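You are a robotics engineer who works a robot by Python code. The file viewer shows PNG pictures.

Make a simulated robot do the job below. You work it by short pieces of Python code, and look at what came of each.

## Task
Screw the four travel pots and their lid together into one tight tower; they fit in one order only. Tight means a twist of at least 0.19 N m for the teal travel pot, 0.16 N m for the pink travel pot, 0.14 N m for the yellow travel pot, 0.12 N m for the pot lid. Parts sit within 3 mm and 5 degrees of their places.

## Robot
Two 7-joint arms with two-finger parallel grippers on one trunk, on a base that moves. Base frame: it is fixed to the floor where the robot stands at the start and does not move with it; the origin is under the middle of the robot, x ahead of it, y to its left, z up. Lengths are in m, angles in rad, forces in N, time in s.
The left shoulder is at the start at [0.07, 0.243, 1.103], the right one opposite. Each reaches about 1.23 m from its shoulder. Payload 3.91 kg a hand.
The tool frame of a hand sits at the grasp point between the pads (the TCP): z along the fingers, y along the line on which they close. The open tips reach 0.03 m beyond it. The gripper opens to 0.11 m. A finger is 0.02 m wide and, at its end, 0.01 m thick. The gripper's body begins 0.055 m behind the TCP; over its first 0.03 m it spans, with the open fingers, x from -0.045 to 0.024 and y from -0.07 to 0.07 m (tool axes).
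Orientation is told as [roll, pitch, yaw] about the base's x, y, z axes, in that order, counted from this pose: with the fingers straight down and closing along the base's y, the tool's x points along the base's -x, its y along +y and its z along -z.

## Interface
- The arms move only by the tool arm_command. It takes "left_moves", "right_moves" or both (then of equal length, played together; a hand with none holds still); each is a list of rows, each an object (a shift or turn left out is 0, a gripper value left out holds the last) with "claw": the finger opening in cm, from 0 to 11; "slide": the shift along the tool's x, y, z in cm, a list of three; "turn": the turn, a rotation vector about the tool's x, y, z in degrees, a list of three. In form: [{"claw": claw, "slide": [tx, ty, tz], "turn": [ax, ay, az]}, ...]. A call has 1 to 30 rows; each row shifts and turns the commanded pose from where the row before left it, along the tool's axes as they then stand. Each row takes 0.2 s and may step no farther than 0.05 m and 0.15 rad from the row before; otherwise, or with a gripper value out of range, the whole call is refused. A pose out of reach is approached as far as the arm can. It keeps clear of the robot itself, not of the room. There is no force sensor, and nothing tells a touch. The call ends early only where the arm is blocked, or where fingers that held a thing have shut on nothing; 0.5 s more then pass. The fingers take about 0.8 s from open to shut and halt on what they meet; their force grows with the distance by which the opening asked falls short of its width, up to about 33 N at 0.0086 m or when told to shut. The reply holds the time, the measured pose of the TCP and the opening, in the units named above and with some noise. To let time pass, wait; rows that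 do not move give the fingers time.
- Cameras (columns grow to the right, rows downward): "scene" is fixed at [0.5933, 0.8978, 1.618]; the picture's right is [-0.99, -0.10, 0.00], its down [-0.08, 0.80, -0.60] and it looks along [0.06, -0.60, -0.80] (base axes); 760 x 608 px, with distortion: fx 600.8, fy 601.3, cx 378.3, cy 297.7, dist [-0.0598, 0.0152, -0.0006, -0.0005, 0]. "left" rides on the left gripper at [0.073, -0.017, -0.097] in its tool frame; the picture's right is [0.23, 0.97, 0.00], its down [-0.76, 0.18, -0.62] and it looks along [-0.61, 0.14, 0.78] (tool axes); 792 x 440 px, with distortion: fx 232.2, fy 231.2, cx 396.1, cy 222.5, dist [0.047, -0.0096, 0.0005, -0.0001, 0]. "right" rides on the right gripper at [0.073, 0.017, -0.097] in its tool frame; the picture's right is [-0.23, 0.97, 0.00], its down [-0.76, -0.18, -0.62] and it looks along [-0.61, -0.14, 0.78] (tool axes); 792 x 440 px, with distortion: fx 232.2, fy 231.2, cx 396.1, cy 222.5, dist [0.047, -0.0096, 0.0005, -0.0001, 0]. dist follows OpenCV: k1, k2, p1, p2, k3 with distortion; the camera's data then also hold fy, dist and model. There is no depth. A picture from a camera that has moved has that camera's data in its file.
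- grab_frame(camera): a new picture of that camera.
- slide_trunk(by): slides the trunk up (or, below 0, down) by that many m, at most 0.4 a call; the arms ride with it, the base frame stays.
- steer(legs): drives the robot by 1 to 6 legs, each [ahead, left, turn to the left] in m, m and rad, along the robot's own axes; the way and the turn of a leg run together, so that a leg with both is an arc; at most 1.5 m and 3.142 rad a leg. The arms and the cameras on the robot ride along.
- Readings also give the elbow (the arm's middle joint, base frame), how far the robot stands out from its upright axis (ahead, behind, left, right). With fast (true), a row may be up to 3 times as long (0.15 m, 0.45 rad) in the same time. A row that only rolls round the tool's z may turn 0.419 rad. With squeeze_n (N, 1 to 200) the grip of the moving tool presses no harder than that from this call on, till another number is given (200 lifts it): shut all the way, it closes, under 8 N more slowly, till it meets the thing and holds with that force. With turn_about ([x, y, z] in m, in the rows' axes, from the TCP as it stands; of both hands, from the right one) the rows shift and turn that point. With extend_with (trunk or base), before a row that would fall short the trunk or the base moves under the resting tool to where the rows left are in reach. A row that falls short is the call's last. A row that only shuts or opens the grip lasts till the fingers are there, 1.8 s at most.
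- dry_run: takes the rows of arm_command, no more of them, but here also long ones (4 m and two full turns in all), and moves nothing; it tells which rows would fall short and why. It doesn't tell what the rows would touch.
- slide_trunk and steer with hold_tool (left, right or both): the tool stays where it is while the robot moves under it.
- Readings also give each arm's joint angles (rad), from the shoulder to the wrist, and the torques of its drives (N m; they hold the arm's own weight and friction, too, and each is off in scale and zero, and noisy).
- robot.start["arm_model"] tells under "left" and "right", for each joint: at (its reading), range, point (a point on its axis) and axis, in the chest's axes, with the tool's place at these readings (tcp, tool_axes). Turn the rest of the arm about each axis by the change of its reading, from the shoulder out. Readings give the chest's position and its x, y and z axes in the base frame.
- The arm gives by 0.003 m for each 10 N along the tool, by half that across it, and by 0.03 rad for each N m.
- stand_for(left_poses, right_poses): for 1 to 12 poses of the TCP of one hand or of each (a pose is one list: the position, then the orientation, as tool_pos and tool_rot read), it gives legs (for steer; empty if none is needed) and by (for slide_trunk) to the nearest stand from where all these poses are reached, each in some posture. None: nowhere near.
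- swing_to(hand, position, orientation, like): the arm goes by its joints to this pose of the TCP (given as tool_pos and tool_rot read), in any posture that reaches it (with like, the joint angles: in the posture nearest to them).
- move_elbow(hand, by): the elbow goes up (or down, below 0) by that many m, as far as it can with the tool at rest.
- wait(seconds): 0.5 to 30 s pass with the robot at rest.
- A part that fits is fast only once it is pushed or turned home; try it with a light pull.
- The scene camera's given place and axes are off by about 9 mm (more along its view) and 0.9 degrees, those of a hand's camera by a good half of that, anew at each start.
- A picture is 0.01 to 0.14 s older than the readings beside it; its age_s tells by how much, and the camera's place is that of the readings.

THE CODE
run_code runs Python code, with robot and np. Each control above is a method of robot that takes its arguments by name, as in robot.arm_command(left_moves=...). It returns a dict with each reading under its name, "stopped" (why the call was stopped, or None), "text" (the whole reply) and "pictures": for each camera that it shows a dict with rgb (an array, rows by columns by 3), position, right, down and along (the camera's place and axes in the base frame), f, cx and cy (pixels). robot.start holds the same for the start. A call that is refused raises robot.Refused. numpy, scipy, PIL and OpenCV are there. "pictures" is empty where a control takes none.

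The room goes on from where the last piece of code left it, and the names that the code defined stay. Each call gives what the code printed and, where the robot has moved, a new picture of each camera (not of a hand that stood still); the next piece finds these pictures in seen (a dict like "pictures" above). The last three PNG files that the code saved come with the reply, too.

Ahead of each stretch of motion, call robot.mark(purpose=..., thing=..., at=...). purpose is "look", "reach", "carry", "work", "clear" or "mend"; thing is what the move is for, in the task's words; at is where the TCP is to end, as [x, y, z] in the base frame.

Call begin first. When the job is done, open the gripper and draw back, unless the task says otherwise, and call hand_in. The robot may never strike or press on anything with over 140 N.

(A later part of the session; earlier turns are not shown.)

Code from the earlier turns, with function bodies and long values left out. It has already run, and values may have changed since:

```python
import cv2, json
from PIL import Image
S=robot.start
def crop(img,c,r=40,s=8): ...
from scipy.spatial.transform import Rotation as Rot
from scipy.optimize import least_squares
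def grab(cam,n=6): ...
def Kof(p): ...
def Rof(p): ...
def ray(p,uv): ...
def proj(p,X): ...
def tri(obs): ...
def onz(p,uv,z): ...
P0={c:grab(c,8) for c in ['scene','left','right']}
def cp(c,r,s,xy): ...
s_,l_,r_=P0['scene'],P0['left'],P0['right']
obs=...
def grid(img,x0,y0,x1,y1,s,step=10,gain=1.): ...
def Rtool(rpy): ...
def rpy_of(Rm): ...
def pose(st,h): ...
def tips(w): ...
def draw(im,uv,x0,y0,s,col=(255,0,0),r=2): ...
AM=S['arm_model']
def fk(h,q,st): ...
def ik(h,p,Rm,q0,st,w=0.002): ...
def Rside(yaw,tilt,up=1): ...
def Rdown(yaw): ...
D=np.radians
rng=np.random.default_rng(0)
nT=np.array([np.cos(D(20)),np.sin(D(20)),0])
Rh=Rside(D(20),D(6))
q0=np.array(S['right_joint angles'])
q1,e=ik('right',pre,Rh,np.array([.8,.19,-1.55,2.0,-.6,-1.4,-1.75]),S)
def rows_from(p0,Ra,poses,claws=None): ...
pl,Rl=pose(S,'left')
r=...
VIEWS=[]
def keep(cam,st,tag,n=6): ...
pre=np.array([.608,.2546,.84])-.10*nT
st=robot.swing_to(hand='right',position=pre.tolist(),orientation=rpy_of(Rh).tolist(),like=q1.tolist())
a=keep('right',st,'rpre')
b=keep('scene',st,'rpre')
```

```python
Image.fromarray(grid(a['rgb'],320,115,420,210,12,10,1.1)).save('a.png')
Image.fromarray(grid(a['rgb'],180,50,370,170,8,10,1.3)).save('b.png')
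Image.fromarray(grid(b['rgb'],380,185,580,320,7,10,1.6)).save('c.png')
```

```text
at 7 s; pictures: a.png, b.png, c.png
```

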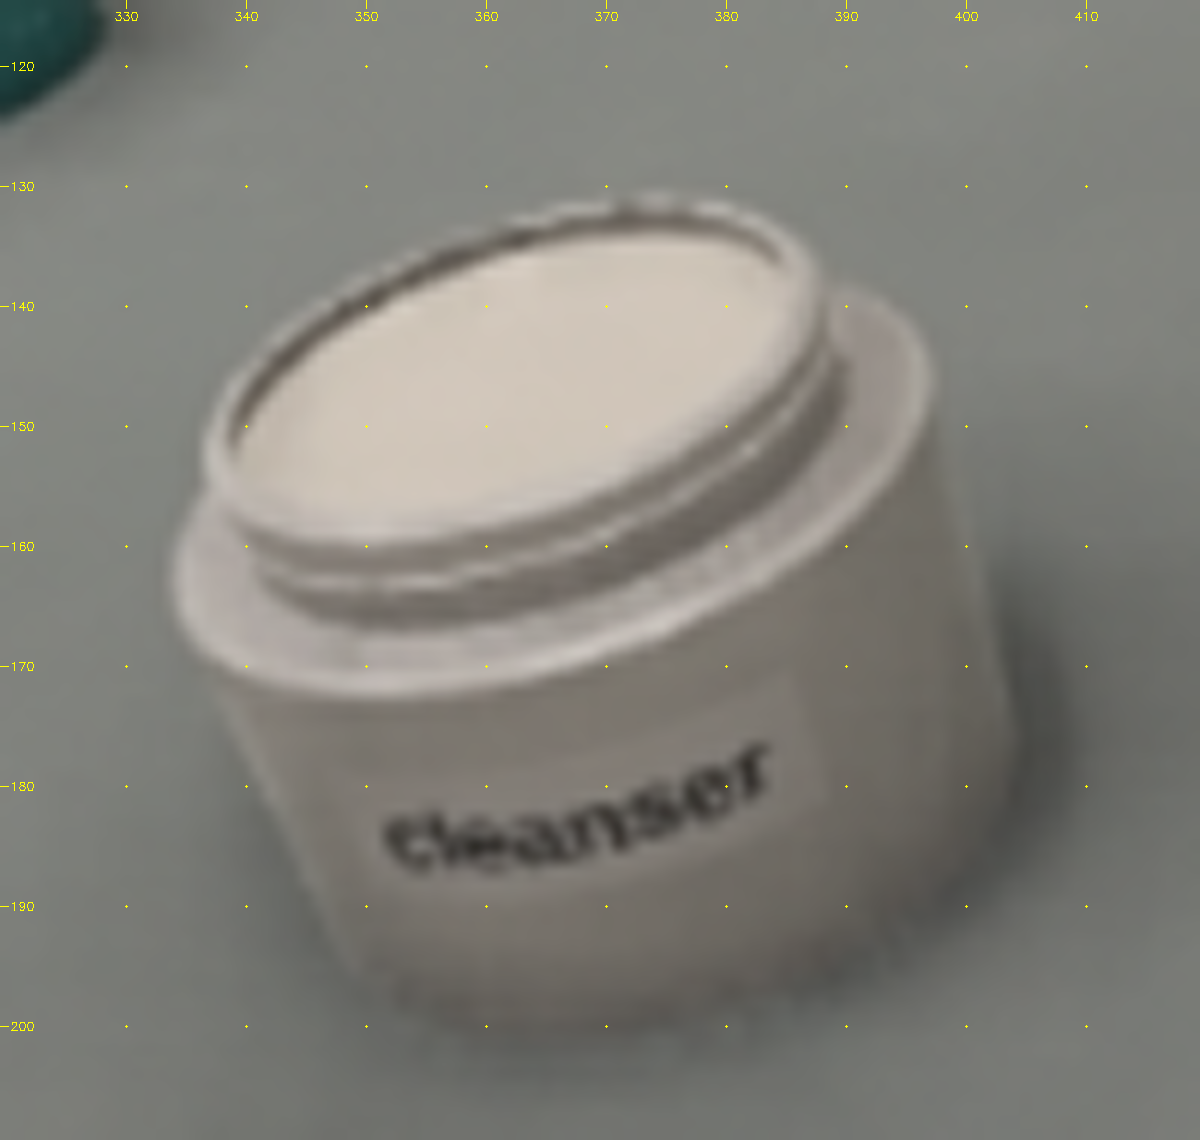

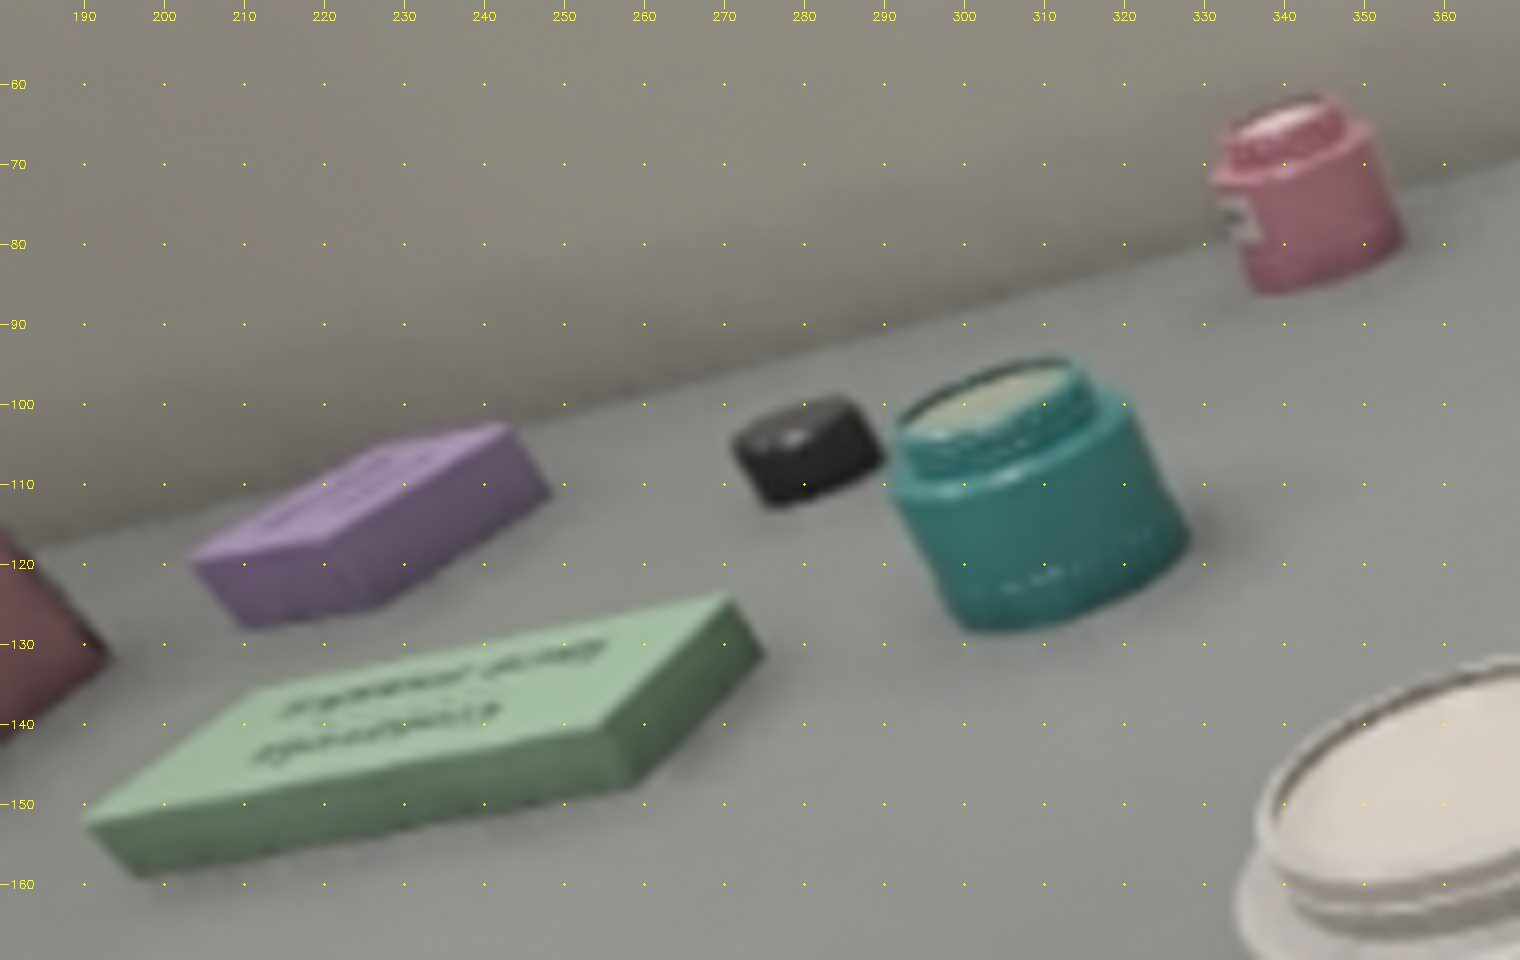

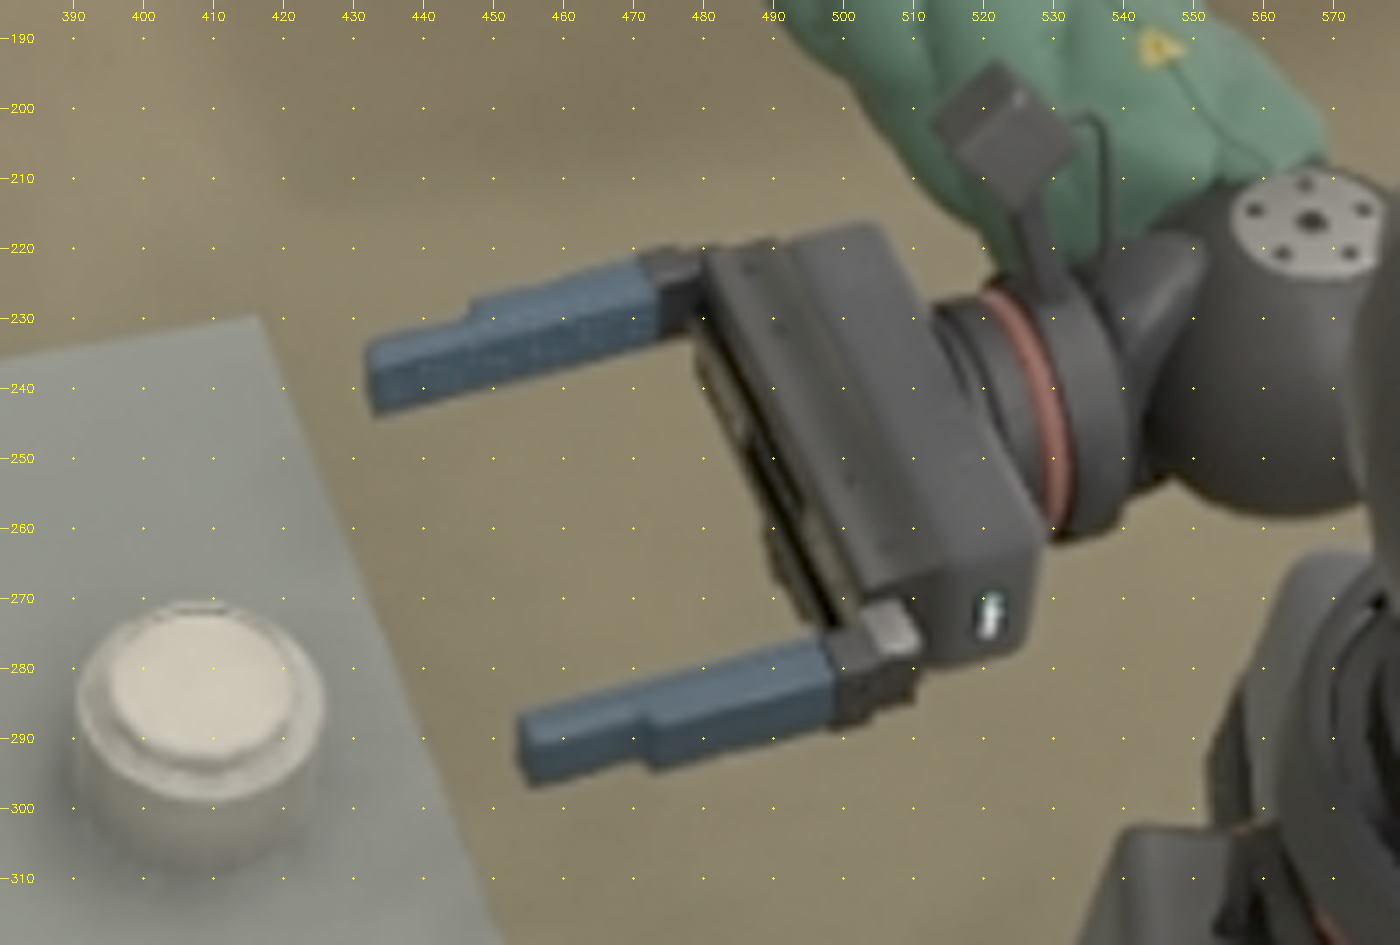

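```python
from scipy.spatial.transform import Slerp
def ease(n):
    t=np.arange(1,n+1)/n; return .5*t+.5*(3*t**2-2*t**3)
def bez(P,n=200):
    P=np.array(P,float);t=np.linspace(0,1,n)[:,None,None];Q=np.repeat(P[None],n,0)
    while Q.shape[1]>1: Q=Q[:,:-1]*(1-t)+Q[:,1:]*t
    return Q[:,0]
def path(P,Ra,Rb=None,yaw=None,v=.045,w=.14,nmin=2):
    C=bez(P);s=np.r_[0,np.cumsum(np.linalg.norm(np.diff(C,axis=0),axis=1))]
    if Rb is None: Rb=Ra
    yaw=0 if yaw is None else yaw
    rest=Rot.from_matrix(Ra.T@Rot.from_euler('z',-yaw).as_matrix()@Rb).as_rotvec()
    n=max(nmin,int(np.ceil(1.25*s[-1]/v)),int(np.ceil(1.25*(abs(yaw)+np.linalg.norm(rest))/w)))
    out=[]
    for e in ease(n):
        p=np.array([np.interp(e*s[-1],s,C[:,k]) for k in range(3)])
        out.append((p,Rot.from_euler('z',yaw*e).as_matrix()@Ra@Rot.from_rotvec(rest*e).as_matrix()))
    return out
def show(st,hands=('left','right')):
    print('t',st['time_s'],'stopped',st['stopped'])
    for h in hands:
        print(h,st[h+'_tool_pos'],st[h+'_tool_rot'],'w',st[h+'_grip_width'],'\n  q',st[h+'_joint angles'],'\n  tau',st[h+'_joint torques'],'elbow',st[h+'_elbow'])
pl,Rl=pose(st,'left')
goal=np.array([.765,.456,.895])
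ps=path([pl,[.70,.49,1.05],goal],Rl,Rdown(D(90)),yaw=D(90))
rows=rows_from(pl,Rl,ps,np.linspace(11,8.5,len(ps)))
print(len(rows),robot.dry_run(left_moves=rows)['text'])
robot.mark(purpose='reach',thing='teal travel pot',at=goal.tolist())
st=robot.arm_command(left_moves=rows);show(st)
c=keep('left',st,'lteal');b2=keep('scene',st,'lteal');a2=keep('right',st,'lteal')
```

```text
15 every row is in reach
t 11.4 stopped None
left [0.7645, 0.4548, 0.901] [-0.001, -0.002, 1.569] w 0.0836 
  q [-0.749, 2.363, 0.335, 1.773, 2.093, -0.96, 2.042] 
  tau [43.23, 27.52, 10.98, -8.71, 0.35, -0.18, -0.32] elbow [0.3613, 0.6118, 1.3653]
right [0.5134, 0.2198, 0.8394] [-0.025, 1.465, -2.821] w 0.1099 
  q [1.075, 0.175, -1.763, 2.222, -0.468, -1.731, -1.641] 
  tau [35.05, -0.52, 14.56, 4.29, -1.05, -0.28, 0.53] elbow [0.5404, -0.2993, 0.8396]
at 11 s; pictures: scene, left
```

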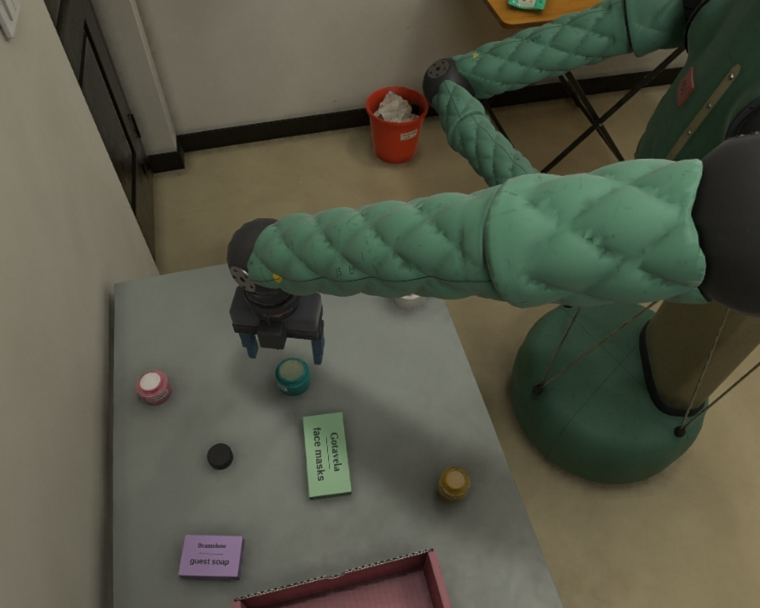

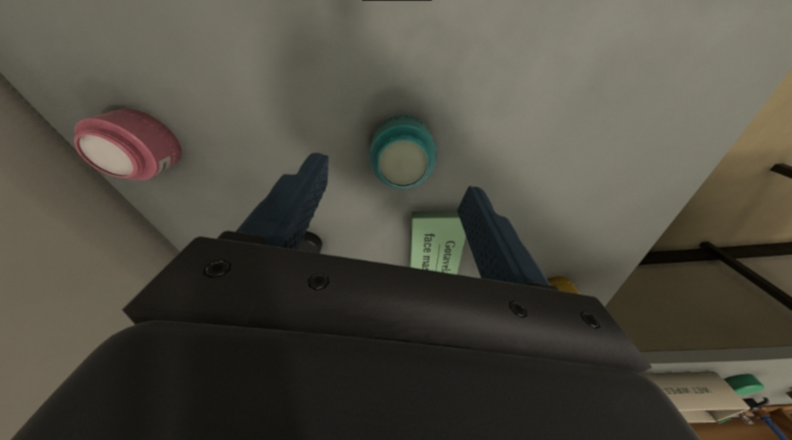

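```python
MNT={}
for h in['left','right']:
    p,Rm=pose(S,h);q=S['pictures'][h]
    MNT[h]=(Rm.T@(q['position']-p),Rm.T@Rof(q));print(h,MNT[h])
def toolof(v):
    t,Rc=MNT[v['cam']];Rm=Rof(v)@Rc.T;return v['position']-Rm@t,Rm
for v in VIEWS:
    if v['cam']!='scene':
        p,Rm=toolof(v);print(v['tag'],v['cam'],p,rpy_of(Rm),v['st'][v['cam']+'_tool_pos'])
for i in range(3):
    g=robot.grab_frame(camera='left');print(g['pictures']['left']['position'],g['pictures']['left']['along'],[k for k in g])
Image.fromarray(grid(c['rgb'],290,100,510,280,7,10,1.6)).save('a.png')
Image.fromarray(grid(a2['rgb'],30,0,600,260,3,20,1.3)).save('b.png')
Image.fromarray(grid(b2['rgb'],225,300,365,510,6,10,1.6)).save('c.png')
```

```text
left (array([ 0.072, -0.018, -0.1  ]), array([[ 0.2282, -0.7596, -0.6091],
       [ 0.9736,  0.1765,  0.1446],
       [-0.0024, -0.626 ,  0.7798]]))
right (array([ 0.073 ,  0.0165, -0.0979]), array([[-0.2266, -0.7626, -0.6059],
       [ 0.974 , -0.1785, -0.1397],
       [-0.0016, -0.6218,  0.7832]]))
start left [0.4447 0.6101 1.1368] [-0.002  0.004 -0.001] [0.4447, 0.6101, 1.1368]
start right [0.7396 0.059  1.1378] [-0.002  0.    -0.001] [0.7396, 0.059, 1.1378]
rpre right [0.5145 0.2192 0.8394] [-0.0349  1.4611 -2.8283] [0.5134, 0.2197, 0.8393]
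rpre left [0.4446 0.6102 1.1366] [-0.0031  0.005  -0.001 ] [0.4447, 0.6103, 1.1366]
lteal left [0.7635 0.4541 0.8989] [-0.0028  0.0035  1.57  ] [0.7645, 0.4548, 0.901]
lteal right [0.5145 0.2192 0.8395] [-0.0358  1.4616 -2.8293] [0.5134, 0.2198, 0.8394]
[0.7811 0.3825 0.9992] [-0.142   0.6064 -0.7824] ['stopped', 'text', 'taken', 'pictures']
[0.7811 0.3825 0.9992] [-0.142   0.6064 -0.7824] ['stopped', 'text', 'taken', 'pictures']
[0.7811 0.3825 0.9992] [-0.142   0.6064 -0.7824] ['stopped', 'text', 'taken', 'pictures']
at 11 s; pictures: a.png, b.png, c.png
```

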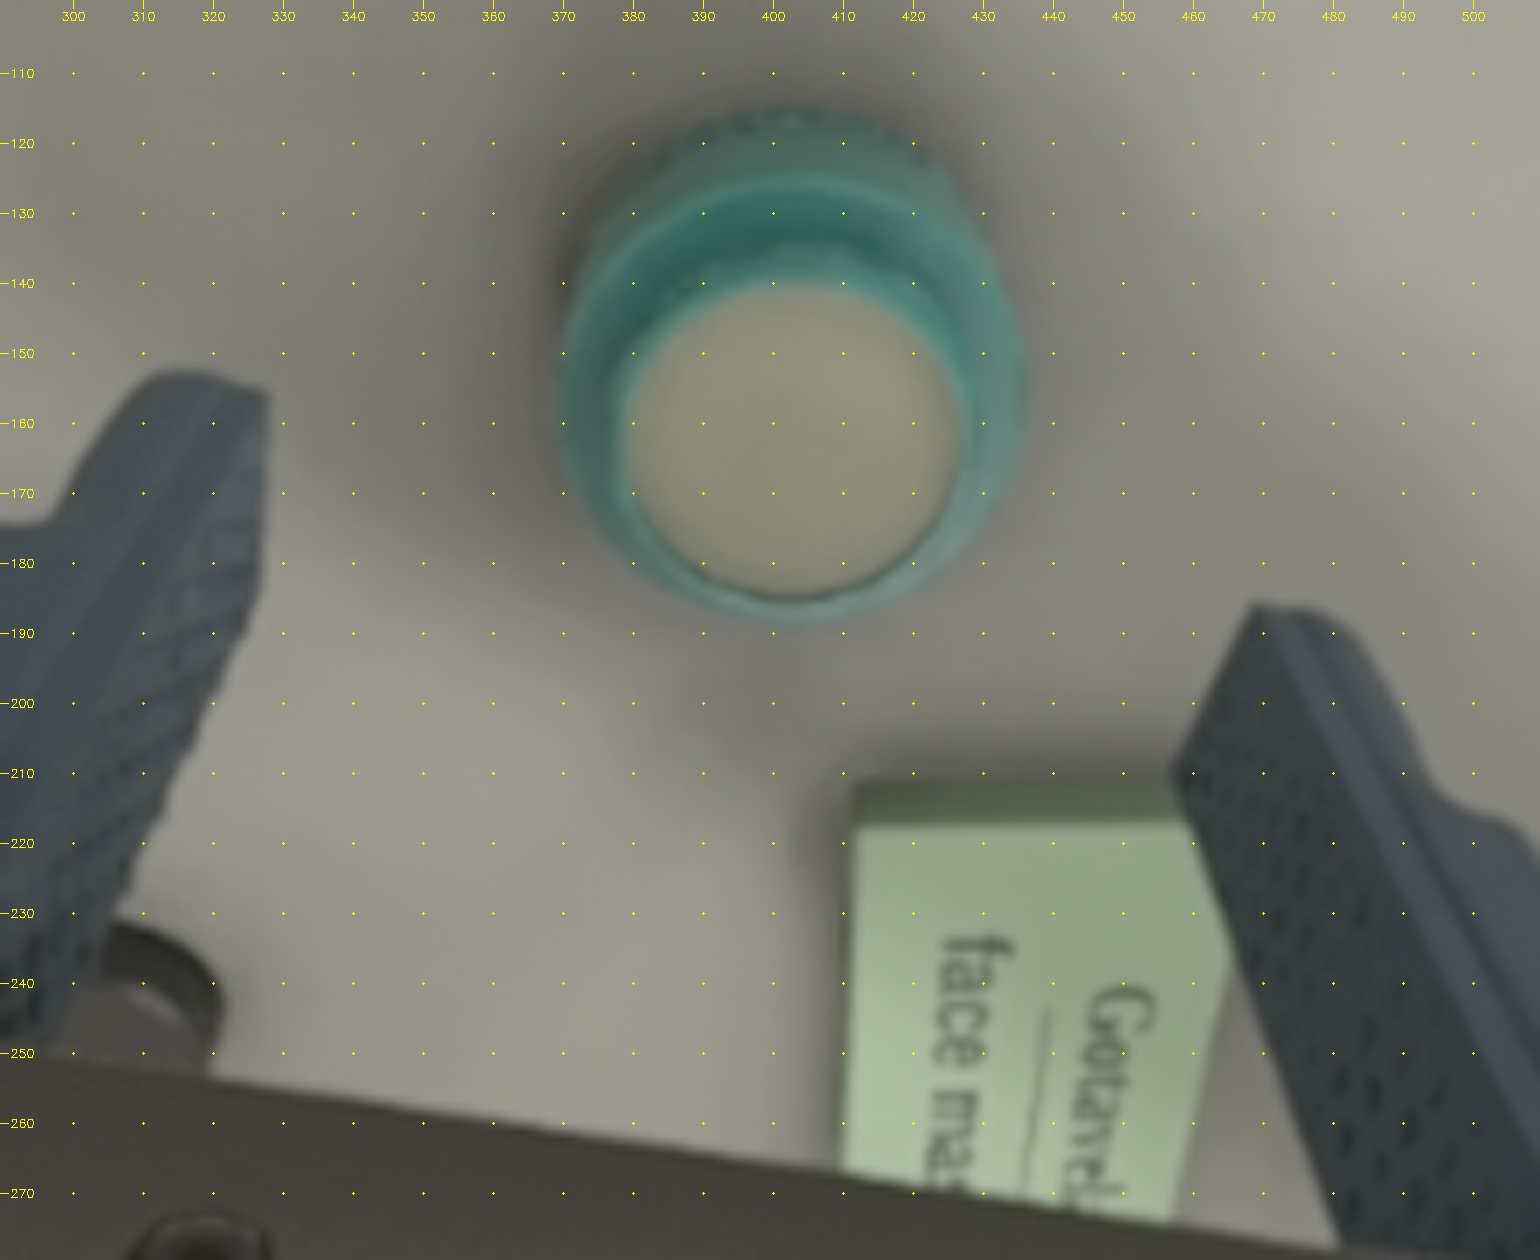

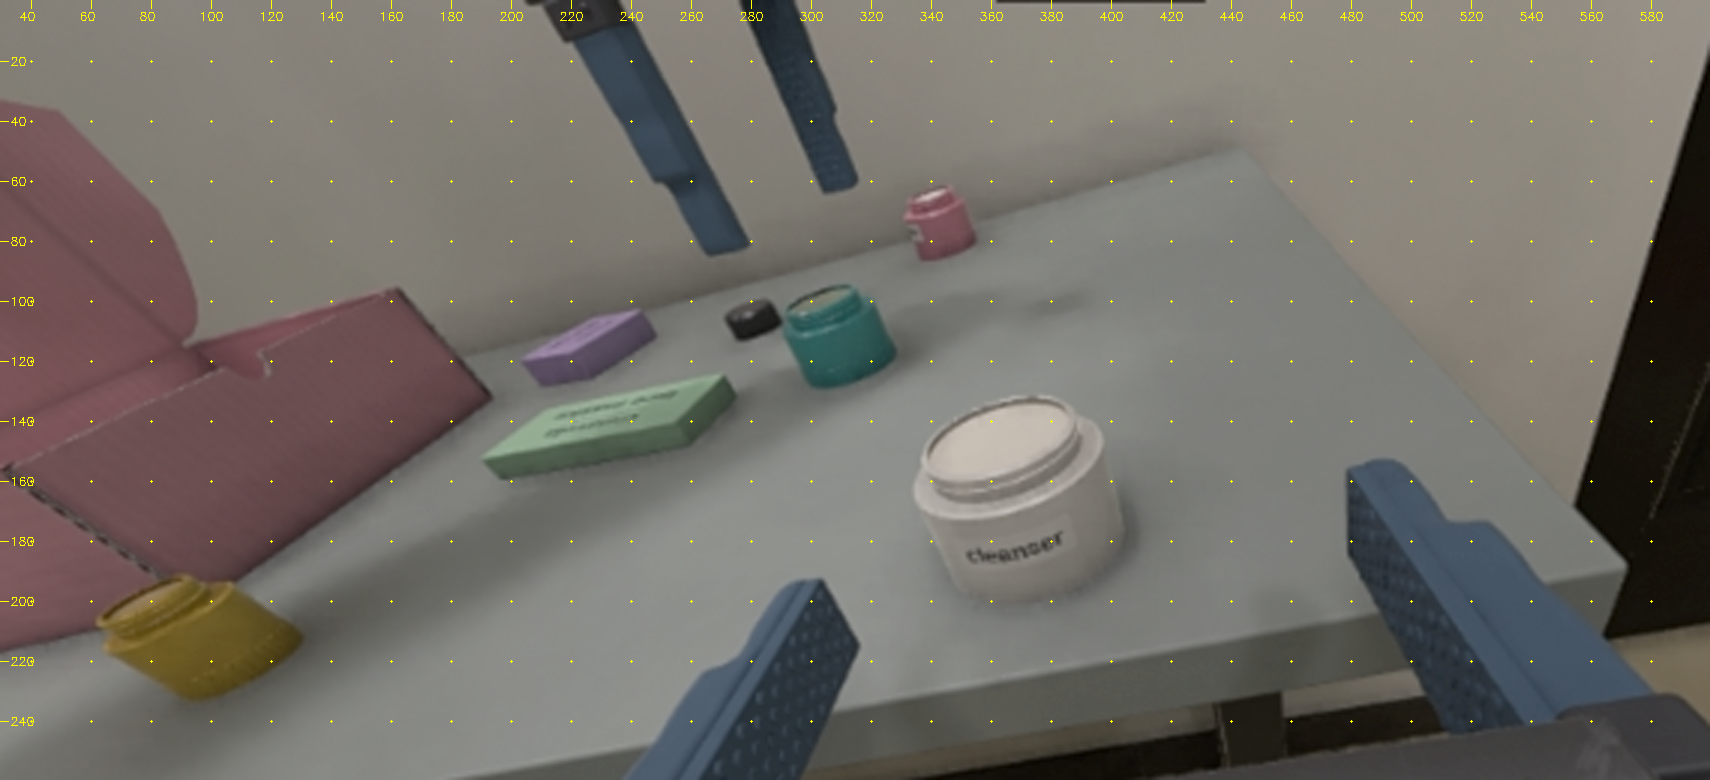

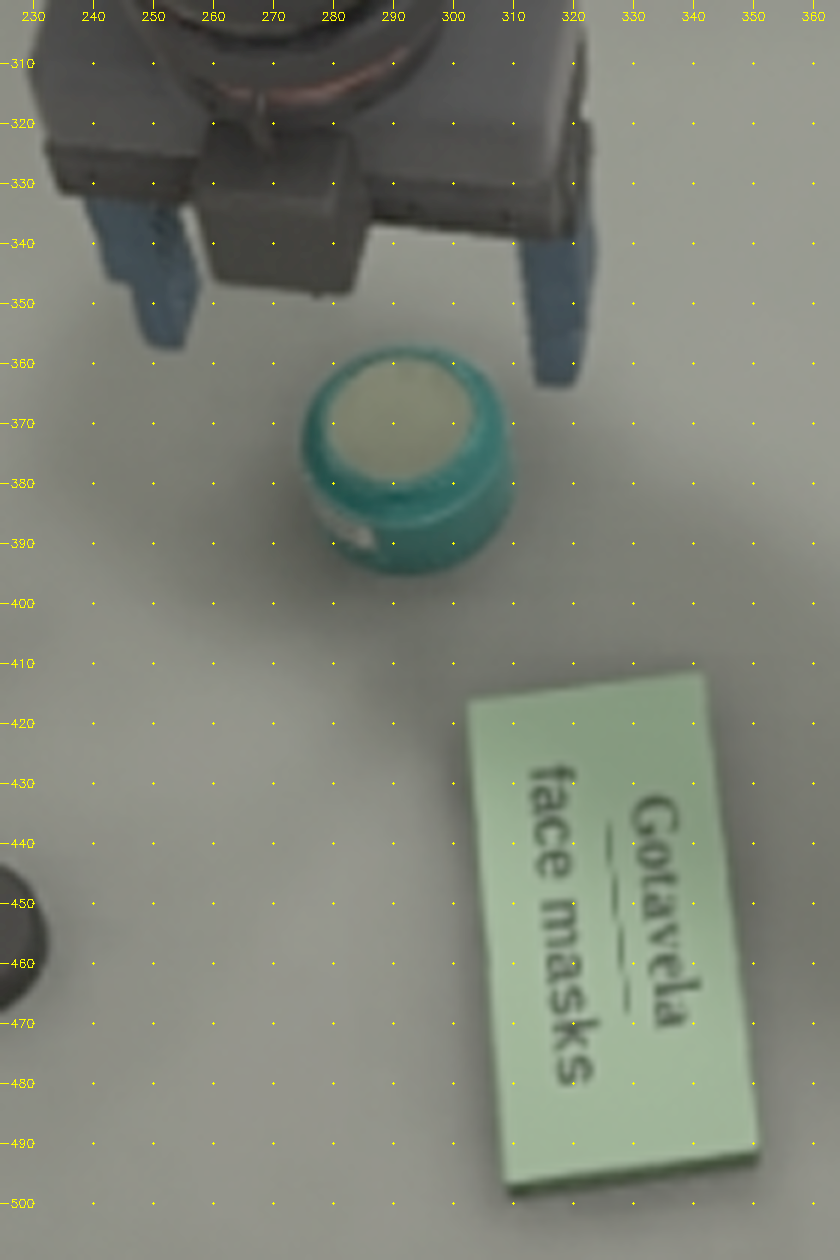

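```python
def orth(M):
    u,s,vt=np.linalg.svd(M);return u@vt
def nominal(sg):
    al=np.array([-.6065,.1415*sg,.7825]);rt=np.array([.2272*sg,.9738,0]);return np.array([.073,-.017*sg,-.097]),orth(np.array([rt,np.cross(al,rt),al]).T)
MNT={'left':nominal(1),'right':nominal(-1)}
PAR={};PRI={}
def par(n,v,sd):
    PAR[n]=np.atleast_1d(np.array(v,float)).copy();PRI[n]=(PAR[n].copy(),np.broadcast_to(np.array(sd,float),PAR[n].shape).copy())
par('m_scene',[0]*6,[.008,.008,.012,.012,.012,.012])
for h in MNT: par('m_'+h,[0]*6,[.004,.004,.006,.007,.007,.007])
par('zt',.775,.05);par('fing',[.01,.03,0],[.0004,.0005,.0004]);par('dc',.002,.001)
par('table',[.6,.096,D(20)],.05)
par('box',[.7025,.5695,D(14),.03,.0625,.014],[.05,.05,.1,.01,.01,.01])
for n,xy,sh in [('white',(.608,.2546),(.031,.034,.022,.045)),('teal',(.765,.456),(.027,.034,.019,.045)),('pink',(.974,.502),(.024,.034,.016,.045)),('yellow',(.517,.597),(.021,.034,.013,.045)),('lid',(.847,.593),(.018,.017,.01,.017))]:
    par('xy_'+n,xy,.05);par('sh_'+n,sh,.01)
def cam_of(v,P):
    if '_R' not in v: v['_R']=Rof(v)
    m=P['m_'+v['cam']];Rm=v['_R'];o=v['position']+Rm@m[:3];Rm=Rm@cv2.Rodrigues(m[3:])[0]
    k='d_%s_%s'%(v['cam'],v['tag'])
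    if k in P: o=o+P[k][:3];Rm=cv2.Rodrigues(P[k][3:])[0]@Rm
    return o,Rm
def pj(v,X,P=None):
    o,Rm=cam_of(v,P or PAR);Xc=(np.atleast_2d(X)-o)@Rm;x=Xc[:,0]/Xc[:,2];y=Xc[:,1]/Xc[:,2];k1,k2,p1,p2,_=v['dist'];r2=x*x+y*y;g=1+k1*r2+k2*r2*r2
    return np.c_[v['f']*(x*g+2*p1*x*y+p2*(r2+2*x*x))+v['cx'],v['fy']*(y*g+p1*(r2+2*y*y)+2*p2*x*y)+v['cy']]
def tool_of(v,P=None):
    P=P or PAR
    if '_T' not in v: v['_T']=toolof(v)
    p,Rm=v['_T'];k='d_%s_%s'%(v['cam'],v['tag'])
    if k in P:
        Q=cv2.Rodrigues(P[k][3:])[0];p=v['position']+P[k][:3]+Q@(p-v['position']);Rm=Q@Rm
    return p,Rm
def fingpt(v,w,sx,sy):
    def f(P):
        p,Rm=tool_of(v,P);g=P['fing'];return p+Rm@np.array([sx*g[0],sy*(w/2+g[2]),g[1]])
    return f
def boxpt(i,top=1):
    def f(P):
        x,y,a_,hx,hy,hh=P['box'];sx,sy=[(1,-1),(-1,-1),(-1,1),(1,1)][i]
        return np.array([x+np.cos(a_)*sx*hx-np.sin(a_)*sy*hy,y+np.sin(a_)*sx*hx+np.cos(a_)*sy*hy,P['zt'][0]+hh*top])
    return f
def toppt(n): return lambda P:np.r_[P['xy_'+n],P['zt'][0]+P['sh_'+n][3]-.001]
tcorner=lambda P:np.r_[P['table'][:2],P['zt']]
PO=[]  # view, fn, uv, sd
for v,w,uvs in [(l_,.11,[(304,150.3),(304.3,181),(488,190),(474.7,213.5)]),(c,.0836,[(328,155.5),(326.7,184.5),(468.5,185.7),(456.5,210)]),(r_,.11,[(303.7,192.3),(316.3,215),(478.5,155.3),(478.5,184.5)])]:
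    for (sx,sy),uv in zip([(1,-1),(-1,-1),(1,1),(-1,1)],uvs): PO.append((v,fingpt(v,w,sx,sy),uv,.4))
PO+=[(b,fingpt(a,.11,-1,1),(433,244.2),.5),(b,fingpt(a,.11,1,-1),(453.3,286.5),.5),(s_,fingpt(r_,.11,1,-1),(347.3,35.5),.5)]
for v,uvs,sd in [(s_,[(302.5,416.3),(342,411.7),(351,491),(308.5,496.5)],.4),(l_,[(330,220.5),(326,198),(381,198),(382.5,219.5)],.8),(a,[(270.8,123.8),(254,140.5),(190,152.3),(211,136)],.6)]:
    for i,uv in enumerate(uvs): PO.append((v,boxpt(i),uv,sd))
for i,uv in enumerate([(275,131.3),(259,147.7),(196,159.3)]): PO.append((a,boxpt(i,0),uv,.6))
PO+=[(c,boxpt(0),(412,217.7),.4),(c,boxpt(0,0),(411.5,211.5),.7),(s_,tcorner,(416.5,229.7),.5),(l_,tcorner,(88,107),1.),(a,tcorner,(572,188),.8)]
INIT=[(v,toppt(n),uv,.7) for n in['white','teal','pink','yellow','lid'] for v,uv in obs[n]]
INIT+=[(a,toppt('white'),(362,144.5),1),(a,toppt('teal'),(303,99.5),1),(a,toppt('pink'),(339,64.5),1),(a,toppt('yellow'),(80,199.5),1),(a,toppt('lid'),(278,102.3),1),(c,toppt('teal'),(403,163),1),(c,toppt('pink'),(105,155),1.5)]
def solve(PO,EO,free=None,verbose=True):
    names=list(free or PAR);sz=np.cumsum([0]+[len(PAR[n]) for n in names])
    def un(x):
        P=dict(PAR)
        for i,n in enumerate(names): P[n]=x[sz[i]:sz[i+1]]
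        return P
    def f(x):
        P=un(x);r=[(pj(v,fn(P),P)[0]-uv)/sd for v,fn,uv,sd in PO]
        for e in EO:
            d=np.sum((pj(e['v'],e['fn'](P,e['t']),P)-e['uv'])*e['n'],1)
            r.append(np.sign(d)*np.sqrt(2*.25*(np.sqrt(1+d*d/.25)-1)+1e-18)/e['sd'])
        r+=[(P[n]-PRI[n][0])/PRI[n][1] for n in names]
        return np.concatenate(r)
    r=least_squares(f,np.concatenate([PAR[n] for n in names]),x_scale=1e-3,diff_step=None,max_nfev=25)
    PAR.update({n:v.copy() for n,v in un(r.x).items()});sd=np.sqrt(np.diag(np.linalg.inv(r.jac.T@r.jac)))
    if verbose:
        print('cost',r.cost,len(r.fun))
        for i,n in enumerate(names): print(n,PAR[n],'+-',(1000*sd[sz[i]:sz[i+1]]).round(1))
solve(PO+INIT,[])
print([(v['cam'][0]+v['tag'],(pj(v,fn(PAR))[0]-uv).round(1).tolist()) for v,fn,uv,sd in PO+INIT])
```

```text
cost 22.159134533096083 168
m_scene [-0.0036 -0.0025  0.0038 -0.0007  0.0142 -0.0091] +- [3.5 4.1 2.  4.1 3.7 1.5]
m_left [-0.001   0.002   0.0033 -0.0021  0.0002  0.0009] +- [0.3 0.5 0.7 2.2 1.6 1.4]
m_right [ 0.0041  0.0007 -0.0038 -0.005  -0.0001 -0.004 ] +- [0.2 0.4 0.6 1.8 0.9 1.2]
zt [0.7994] +- [0.6]
fing [0.0096 0.0303 0.0004] +- [0.1 0.4 0.2]
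dc [0.002] +- [1.]
table [0.5914 0.1191 0.3491] +- [ 0.9  0.6 50. ]
box [0.6908 0.5721 0.2425 0.0287 0.0594 0.0125] +- [0.5 0.5 3.8 0.2 0.3 0.5]
xy_white [0.5974 0.2749] +- [0.8 0.7]
sh_white [0.031  0.034  0.022  0.0398] +- [10.  10.  10.   0.9]
xy_teal [0.7594 0.4573] +- [0.5 0.6]
sh_teal [0.027  0.034  0.019  0.0353] +- [10.  10.  10.   0.9]
xy_pink [0.9646 0.5008] +- [1.  0.8]
sh_pink [0.024  0.034  0.016  0.0351] +- [10. 10. 10.  1.]
xy_yellow [0.5117 0.5991] +- [0.8 0.9]
sh_yellow [0.021 0.034 0.013 0.034] +- [10.  10.  10.   0.9]
xy_lid [0.8394 0.5914] +- [0.9 1. ]
sh_lid [0.018  0.017  0.01   0.0144] +- [10.  10.  10.   1.1]
[('lstart', [-0.3, -0.1]), ('lstart', [0.0, -0.6]), ('lstart', [0.3, -0.3]), ('lstart', [0.0, 0.3]), ('llteal', [0.3, 0.1]), ('llteal', [0.1, 0.4]), ('llteal', [-0.2, -0.1]), ('llteal', [-0.3, 0.3]), ('rstart', [-0.2, -0.1]), ('rstart', [0.2, 0.1]), ('rstart', [0.0, 0.5]), ('rstart', [0.1, -0.4]), ('srpre', [0.4, 0.3]), ('srpre', [-0.0, -0.2]), ('sstart', [-0.2, 0.1]), ('sstart', [0.0, 0.2]), ('sstart', [-0.2, 0.2]), ('sstart', [0.0, -0.0]), ('sstart', [0.1, -0.0]), ('lstart', [0.8, -0.6]), ('lstart', [-0.3, 0.9]), ('lstart', [-0.0, 0.3]), ('lstart', [-0.2, -0.2]), ('rrpre', [0.1, 0.1]), ('rrpre', [-0.3, -0.2]), ('rrpre', [-0.8, 0.2]), ('rrpre', [0.9, -0.1]), ('rrpre', [0.4, -0.1]), ('rrpre', [0.1, 0.2]), ('rrpre', [-0.1, 0.1]), ('llteal', [0.1, 0.0]), ('llteal', [-0.1, -0.9]), ('sstart', [0.1, 0.0]), ('lstart', [-1.3, -0.3]), ('rrpre', [-0.3, -0.5]), ('sstart', [0.2, -0.6]), ('lstart', [0.3, 0.2]), ('sstart', [0.3, -0.3]), ('lstart', [0.3, 0.1]), ('rstart', [-0.2, -0.0]), ('sstart', [-0.4, -0.3]), ('rstart', [0.0, 0.0]), ('sstart', [-0.5, -0.4]), ('lstart', [0.3, 0.1]), ('sstart', [0.2, 0.1]), ('rstart', [0.1, 0.1]), ('rrpre', [-0.0, 0.2]),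 ('rrpre', [-0.0, -0.1]), ('rrpre', [0.5, -0.5]), ('rrpre', [-0.5, 0.8]), ('rrpre', [0.7, -0.2]), ('llteal', [-0.2, 0.3]), ('llteal', [0.9, 0.3])]
at 11 s; pictures: none, as the robot has not moved
```

```python
from scipy.ndimage import map_coordinates, gaussian_filter
def base_of(n): return lambda P:(np.r_[P['xy_'+n],P['zt']],np.eye(3))
def curve(n,kind,basef,th0=None):
    def f(P,t):
        o,Q=basef(P);Rr,hb,ri,ht=P['sh_'+n]
        if kind=='side': L=np.c_[Rr*np.cos(th0)+0*t,Rr*np.sin(th0)+0*t,hb*t]
        else:
            r,h={'rim':(ri,ht),'cream':(ri,ht-P['dc'][0]),'sh':(Rr-.0003,hb-.0003),'bot':(Rr-.0003,.0003)}[kind]
            L=np.c_[r*np.cos(t),r*np.sin(t),h+0*t]
        return o+L@Q.T
    return f
def find_edges(v,fn,t,rad=2.5,thr=2.5,sd=.8,mask=None):
    if '_lab' not in v:
        lab=cv2.cvtColor((v['rgb']/255.).astype(np.float32),cv2.COLOR_RGB2Lab);lab[...,1:]*=1.5;v['_lab']=lab
    uv=pj(v,fn(PAR,t));d=pj(v,fn(PAR,t+1e-3))-uv;nn=np.c_[-d[:,1],d[:,0]];nn/=np.linalg.norm(nn,axis=1)[:,None]
    s=np.arange(-rad-.5,rad+.51,.1);Q=uv[:,None]+nn[:,None]*s[None,:,None]
    I=np.stack([map_coordinates(v['_lab'][...,k],[Q[...,1],Q[...,0]],order=3,mode='nearest') for k in range(3)],-1)
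    g=np.linalg.norm(I[:,10:]-I[:,:-10],axis=2);j=g.argmax(1);ok=(j>1)&(j<g.shape[1]-2)&(g.max(1)>thr)
    H,W=v['rgb'].shape[:2];ok&=(uv[:,0]>3)&(uv[:,1]>3)&(uv[:,0]<W-3)&(uv[:,1]<H-3)
    if mask is not None: ok&=mask(uv)
    return dict(v=v,fn=fn,t=t[ok],uv=(uv+nn*s[5:-5][j][:,None])[ok],n=nn[ok],sd=sd)
def pot_edges(v,n,basef=None,kinds=('rim','cream','sh','bot','side'),**kw):
    basef=basef or base_of(n);o,Q=basef(PAR);d=Q.T@(cam_of(v,PAR)[0]-o);th=np.arctan2(d[1],d[0]);ta=np.arccos(min(.99,PAR['sh_'+n][0]/np.hypot(*d[:2])))
    T={'rim':th+np.linspace(-1.2,1.2,12),'cream':th+np.pi+np.linspace(-1.3,1.3,12),'sh':th+(np.linspace(-1.9,1.9,18) if n!='lid' else np.pi+np.linspace(-1.5,1.5,18)),'bot':th+np.linspace(-ta,ta,12)*.9}
    E=[]
    for k in kinds:
        if n=='lid' and k in('rim','cream'): continue
        if k=='side': E+=[find_edges(v,curve(n,k,basef,th+sg*ta),np.linspace(.2,.8,5),**kw) for sg in(-1,1)]
        else: E.append(find_edges(v,curve(n,k,basef),T[k],**kw))
    return [e for e in E if len(e['t'])]
def overlay(v,items,size=480,E=(),gain=1.4,margin=1.25):
    UV=[]
    for n,bf in items:
        bf=bf or base_of(n)
        UV+=[pj(v,curve(n,k,bf)(PAR,np.linspace(0,2*np.pi,60))) for k in (['rim','sh','bot'] if n!='lid' else ['sh','bot'])]
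    A=np.vstack(UV);cen=(A.min(0)+A.max(0))/2;r=int(np.ptp(A,axis=0).max()/2*margin)+3;s=size/(2*r)
    x0,y0=int(cen[0])-r,int(cen[1])-r;pad=np.pad(v['rgb'],((400,400),(400,400),(0,0)))
    im=cv2.resize(pad[y0+400:y0+400+2*r,x0+400:x0+400+2*r],(size,size),interpolation=cv2.INTER_CUBIC);im=np.clip(255*(im/255.)**(1/gain),0,255).astype(np.uint8)
    draw(im,A,x0,y0,s,(255,0,0),1)
    for e in E:
        if e['v'] is v: draw(im,e['uv'],x0,y0,s,(0,255,0),2)
    return im
def sheet(ims,nc,name):
    ims=list(ims)+[ims[0]*0]*(-len(ims)%nc);Image.fromarray(np.vstack([np.hstack(ims[i:i+nc]) for i in range(0,len(ims),nc)])).save(name)
for n,sh in [('white',(.029,.031,.0215,.040)),('teal',(.0255,.027,.018,.036)),('pink',(.0225,.027,.015,.036)),('yellow',(.0195,.027,.012,.036)),('lid',(.017,.015,.01,.015))]:
    par('sh_'+n,sh,.004)
for v in [l_,r_,a,c]: par('d_%s_%s'%(v['cam'],v['tag']),[0]*6,[.0005]*3+[.0015]*3)
VP=[(s_,n) for n in['white','teal','pink','yellow','lid']]+[(a,n) for n in['white','teal','pink','yellow','lid']]+[(l_,'white'),(l_,'teal'),(l_,'yellow'),(r_,'teal'),(r_,'pink'),(r_,'lid'),(c,'teal'),(c,'pink')]
for it,rad in enumerate([2,1.5]):
    EO=[e for v,n in VP for e in pot_edges(v,n,rad=rad)]
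    solve(PO,EO,verbose=it==1)
sheet([overlay(v,[(n,None)],300,EO) for v,n in VP],5,'a.png')
```

```text
cost 104.81911711367972 1176
m_scene [-0.0033 -0.0027  0.0051 -0.0004  0.014  -0.0087] +- [2.6 2.6 1.4 2.6 2.7 1.2]
m_left [-0.0012  0.002   0.0031 -0.002   0.0012  0.0013] +- [0.3 0.5 0.6 2.3 2.  1.2]
m_right [ 0.0041  0.0009 -0.004  -0.004   0.0001 -0.0044] +- [0.3 0.3 0.6 1.4 1.3 1.3]
zt [0.7992] +- [0.6]
fing [0.0096 0.0303 0.0005] +- [0.1 0.4 0.2]
dc [0.0017] +- [0.3]
table [0.5918 0.1188 0.3491] +- [ 0.8  0.7 50. ]
box [0.6907 0.5717 0.2425 0.0288 0.0594 0.0131] +- [0.5 0.5 3.6 0.2 0.2 0.4]
xy_white [0.5975 0.2748] +- [0.5 0.4]
sh_white [0.0291 0.0315 0.0222 0.0389] +- [0.1 0.3 0.2 0.4]
xy_teal [0.7592 0.4573] +- [0.4 0.4]
sh_teal [0.0261 0.027  0.0179 0.0357] +- [0.1 0.3 0.1 0.3]
xy_pink [0.9632 0.5003] +- [0.7 0.6]
sh_pink [0.0232 0.0271 0.0149 0.0359] +- [0.1 0.3 0.2 0.3]
xy_yellow [0.5114 0.599 ] +- [0.5 0.5]
sh_yellow [0.0199 0.027  0.0123 0.0358] +- [0.1 0.3 0.2 0.4]
xy_lid [0.839  0.5915] +- [0.6 0.6]
sh_lid [0.0171 0.0144 0.01   0.015 ] +- [0.1 0.4 4.  4. ]
d_left_start [ 0.      0.0002  0.0001  0.0002  0.0001 -0.0004] +- [0.5 0.5 0.5 1.3 1.4 1.2]
d_right_start [-0.0002  0.0001  0.      0.0001 -0.      0.0001] +- [0.4 0.5 0.4 1.2 1.2 1.2]
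d_right_rpre [ 0.0001 -0.0001  0.0002 -0.0001 -0.0004  0.0003] +- [0.4 0.4 0.4 1.2 1.3 1.2]
d_left_lteal [ 0.     -0.0001 -0.0003 -0.0003 -0.0002  0.0008] +- [0.4 0.4 0.4 1.4 1.3 1.2]
at 11 s; pictures: a.png
```

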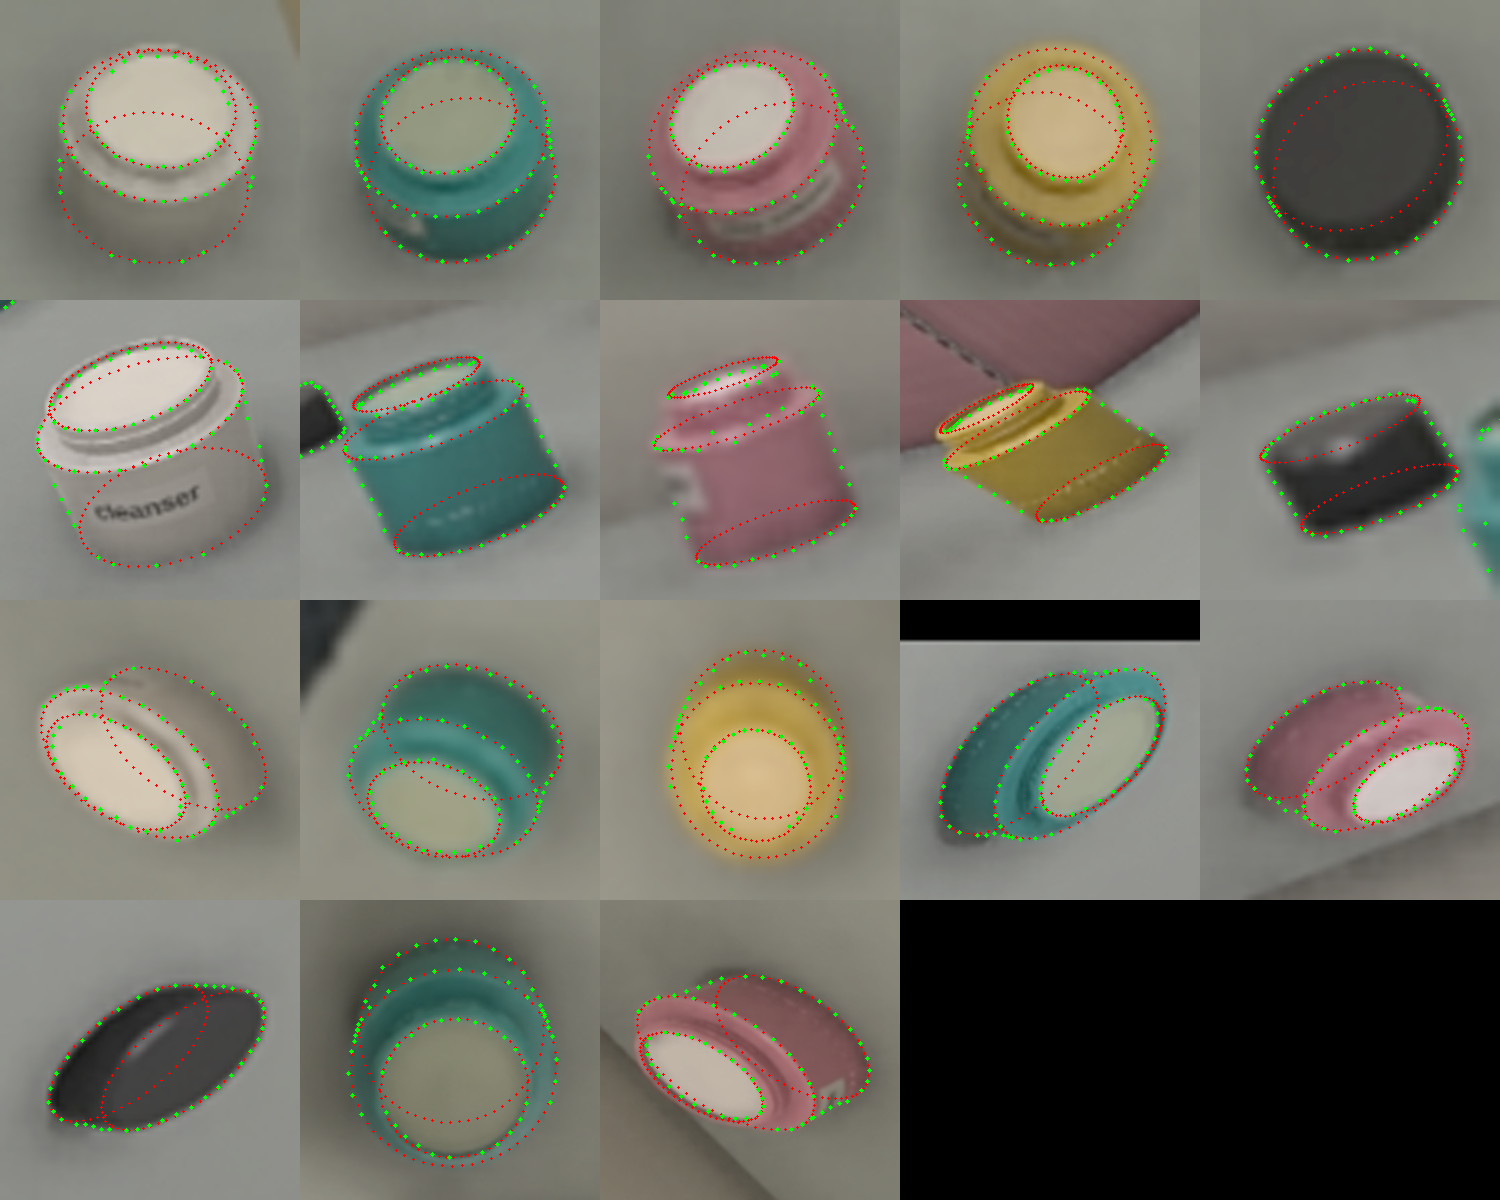

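```python
ZT=PAR['zt'][0]
def back(v,uv,z):
    o,Rm=cam_of(v,PAR);n=cv2.undistortPointsIter(np.array([[uv]],float),Kof(v),np.array(v['dist']),None,None,(3,100,1e-9))[0,0];d=Rm@np.r_[n,1];return o+d*(z-o[2])/d[2]
e1=back(s_,(563,606),ZT);dd=e1[:2]-PAR['table'][:2];ang=np.arctan2(-dd[0],dd[1]);print('table angle',np.degrees(ang),'white from edge',(PAR['xy_white']-PAR['table'][:2])@[np.cos(ang),np.sin(ang)])
bk=back(s_,(115,284),ZT);print('pink from back edge',(bk[:2]-PAR['xy_pink'])@[np.cos(ang),np.sin(ang)])
def now(h):
    v=robot.grab_frame(camera=h)['pictures'][h];v['cam']=h;return toolof(v)
pl,Rl=now('left');pr,Rr=now('right');print(pl,rpy_of(Rl),pr,Rot.from_matrix(Rr@Rh.T).as_rotvec())
gr=np.r_[PAR['xy_white'],ZT+.0175]-.014*Rh[:,2]
gl=np.r_[PAR['xy_teal'],ZT+.009+.0303]
pR=path([pr,gr-.05*nT+[0,0,.004],gr],Rr,Rh,v=.02,nmin=8)
pL=path([pl,gl+[0,0,.035],gl],Rl,Rdown(D(90)),nmin=len(pR))
rR=rows_from(pr,Rr,pR,np.linspace(11,8.0,len(pR)));rL=rows_from(pl,Rl,pL,np.linspace(8.4,7.2,len(pL)))
d=robot.dry_run(left_moves=rL,right_moves=rR);print(len(rR),d['text'],gr,gl)
if 'every row' in d['text']:
    robot.mark(purpose='reach',thing='teal travel pot (left hand) and white travel pot (right hand)',at=gl.tolist())
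    st=robot.arm_command(left_moves=rL,right_moves=rR);show(st)
    a3=keep('right',st,'g1');c3=keep('left',st,'g1')
    for h,Rg in[('left',Rdown(D(90))),('right',Rh)]:
        p,Rm=now(h);print(h,p,Rot.from_matrix(Rm@Rg.T).as_rotvec())
    sheet([overlay(a3,[('white',None)],700),overlay(c3,[('teal',None)],700)],2,'a.png')
```

```text
table angle 19.98901136154735 white from edge 0.05861389372335617
pink from back edge 0.06364066924094779
[0.764  0.4555 0.9022] [0.0005 0.     1.571 ] [0.5136 0.2192 0.8397] [ 0.0017  0.0044 -0.0029]
8 every row is in reach [0.5844 0.27   0.8182] [0.7592 0.4573 0.8385]
t 13.6 stopped None
left [0.7625, 0.4595, 0.8354] [-0.003, 0.003, 1.57] w 0.0709 
  q [-0.84, 2.367, 0.325, 1.77, 2.047, -0.866, 2.066] 
  tau [43.84, 24.93, 10.63, -7.07, 0.36, -0.12, -0.27] elbow [0.3889, 0.6116, 1.3404]
right [0.585, 0.2703, 0.8187] [0.018, 1.464, -2.776] w 0.08 
  q [1.094, 0.127, -1.73, 2.032, -0.422, -1.592, -1.595] 
  tau [37.83, -0.95, 14.55, 4.06, -1.07, -0.28, 0.45] elbow [0.5481, -0.2767, 0.8522]
left [0.7633 0.4576 0.8367] [-0.0036 -0.0034 -0.0013]
right [0.5855 0.271  0.8183] [-0.0026  0.0004 -0.001 ]
at 14 s; pictures: scene, right, left, a.png
```

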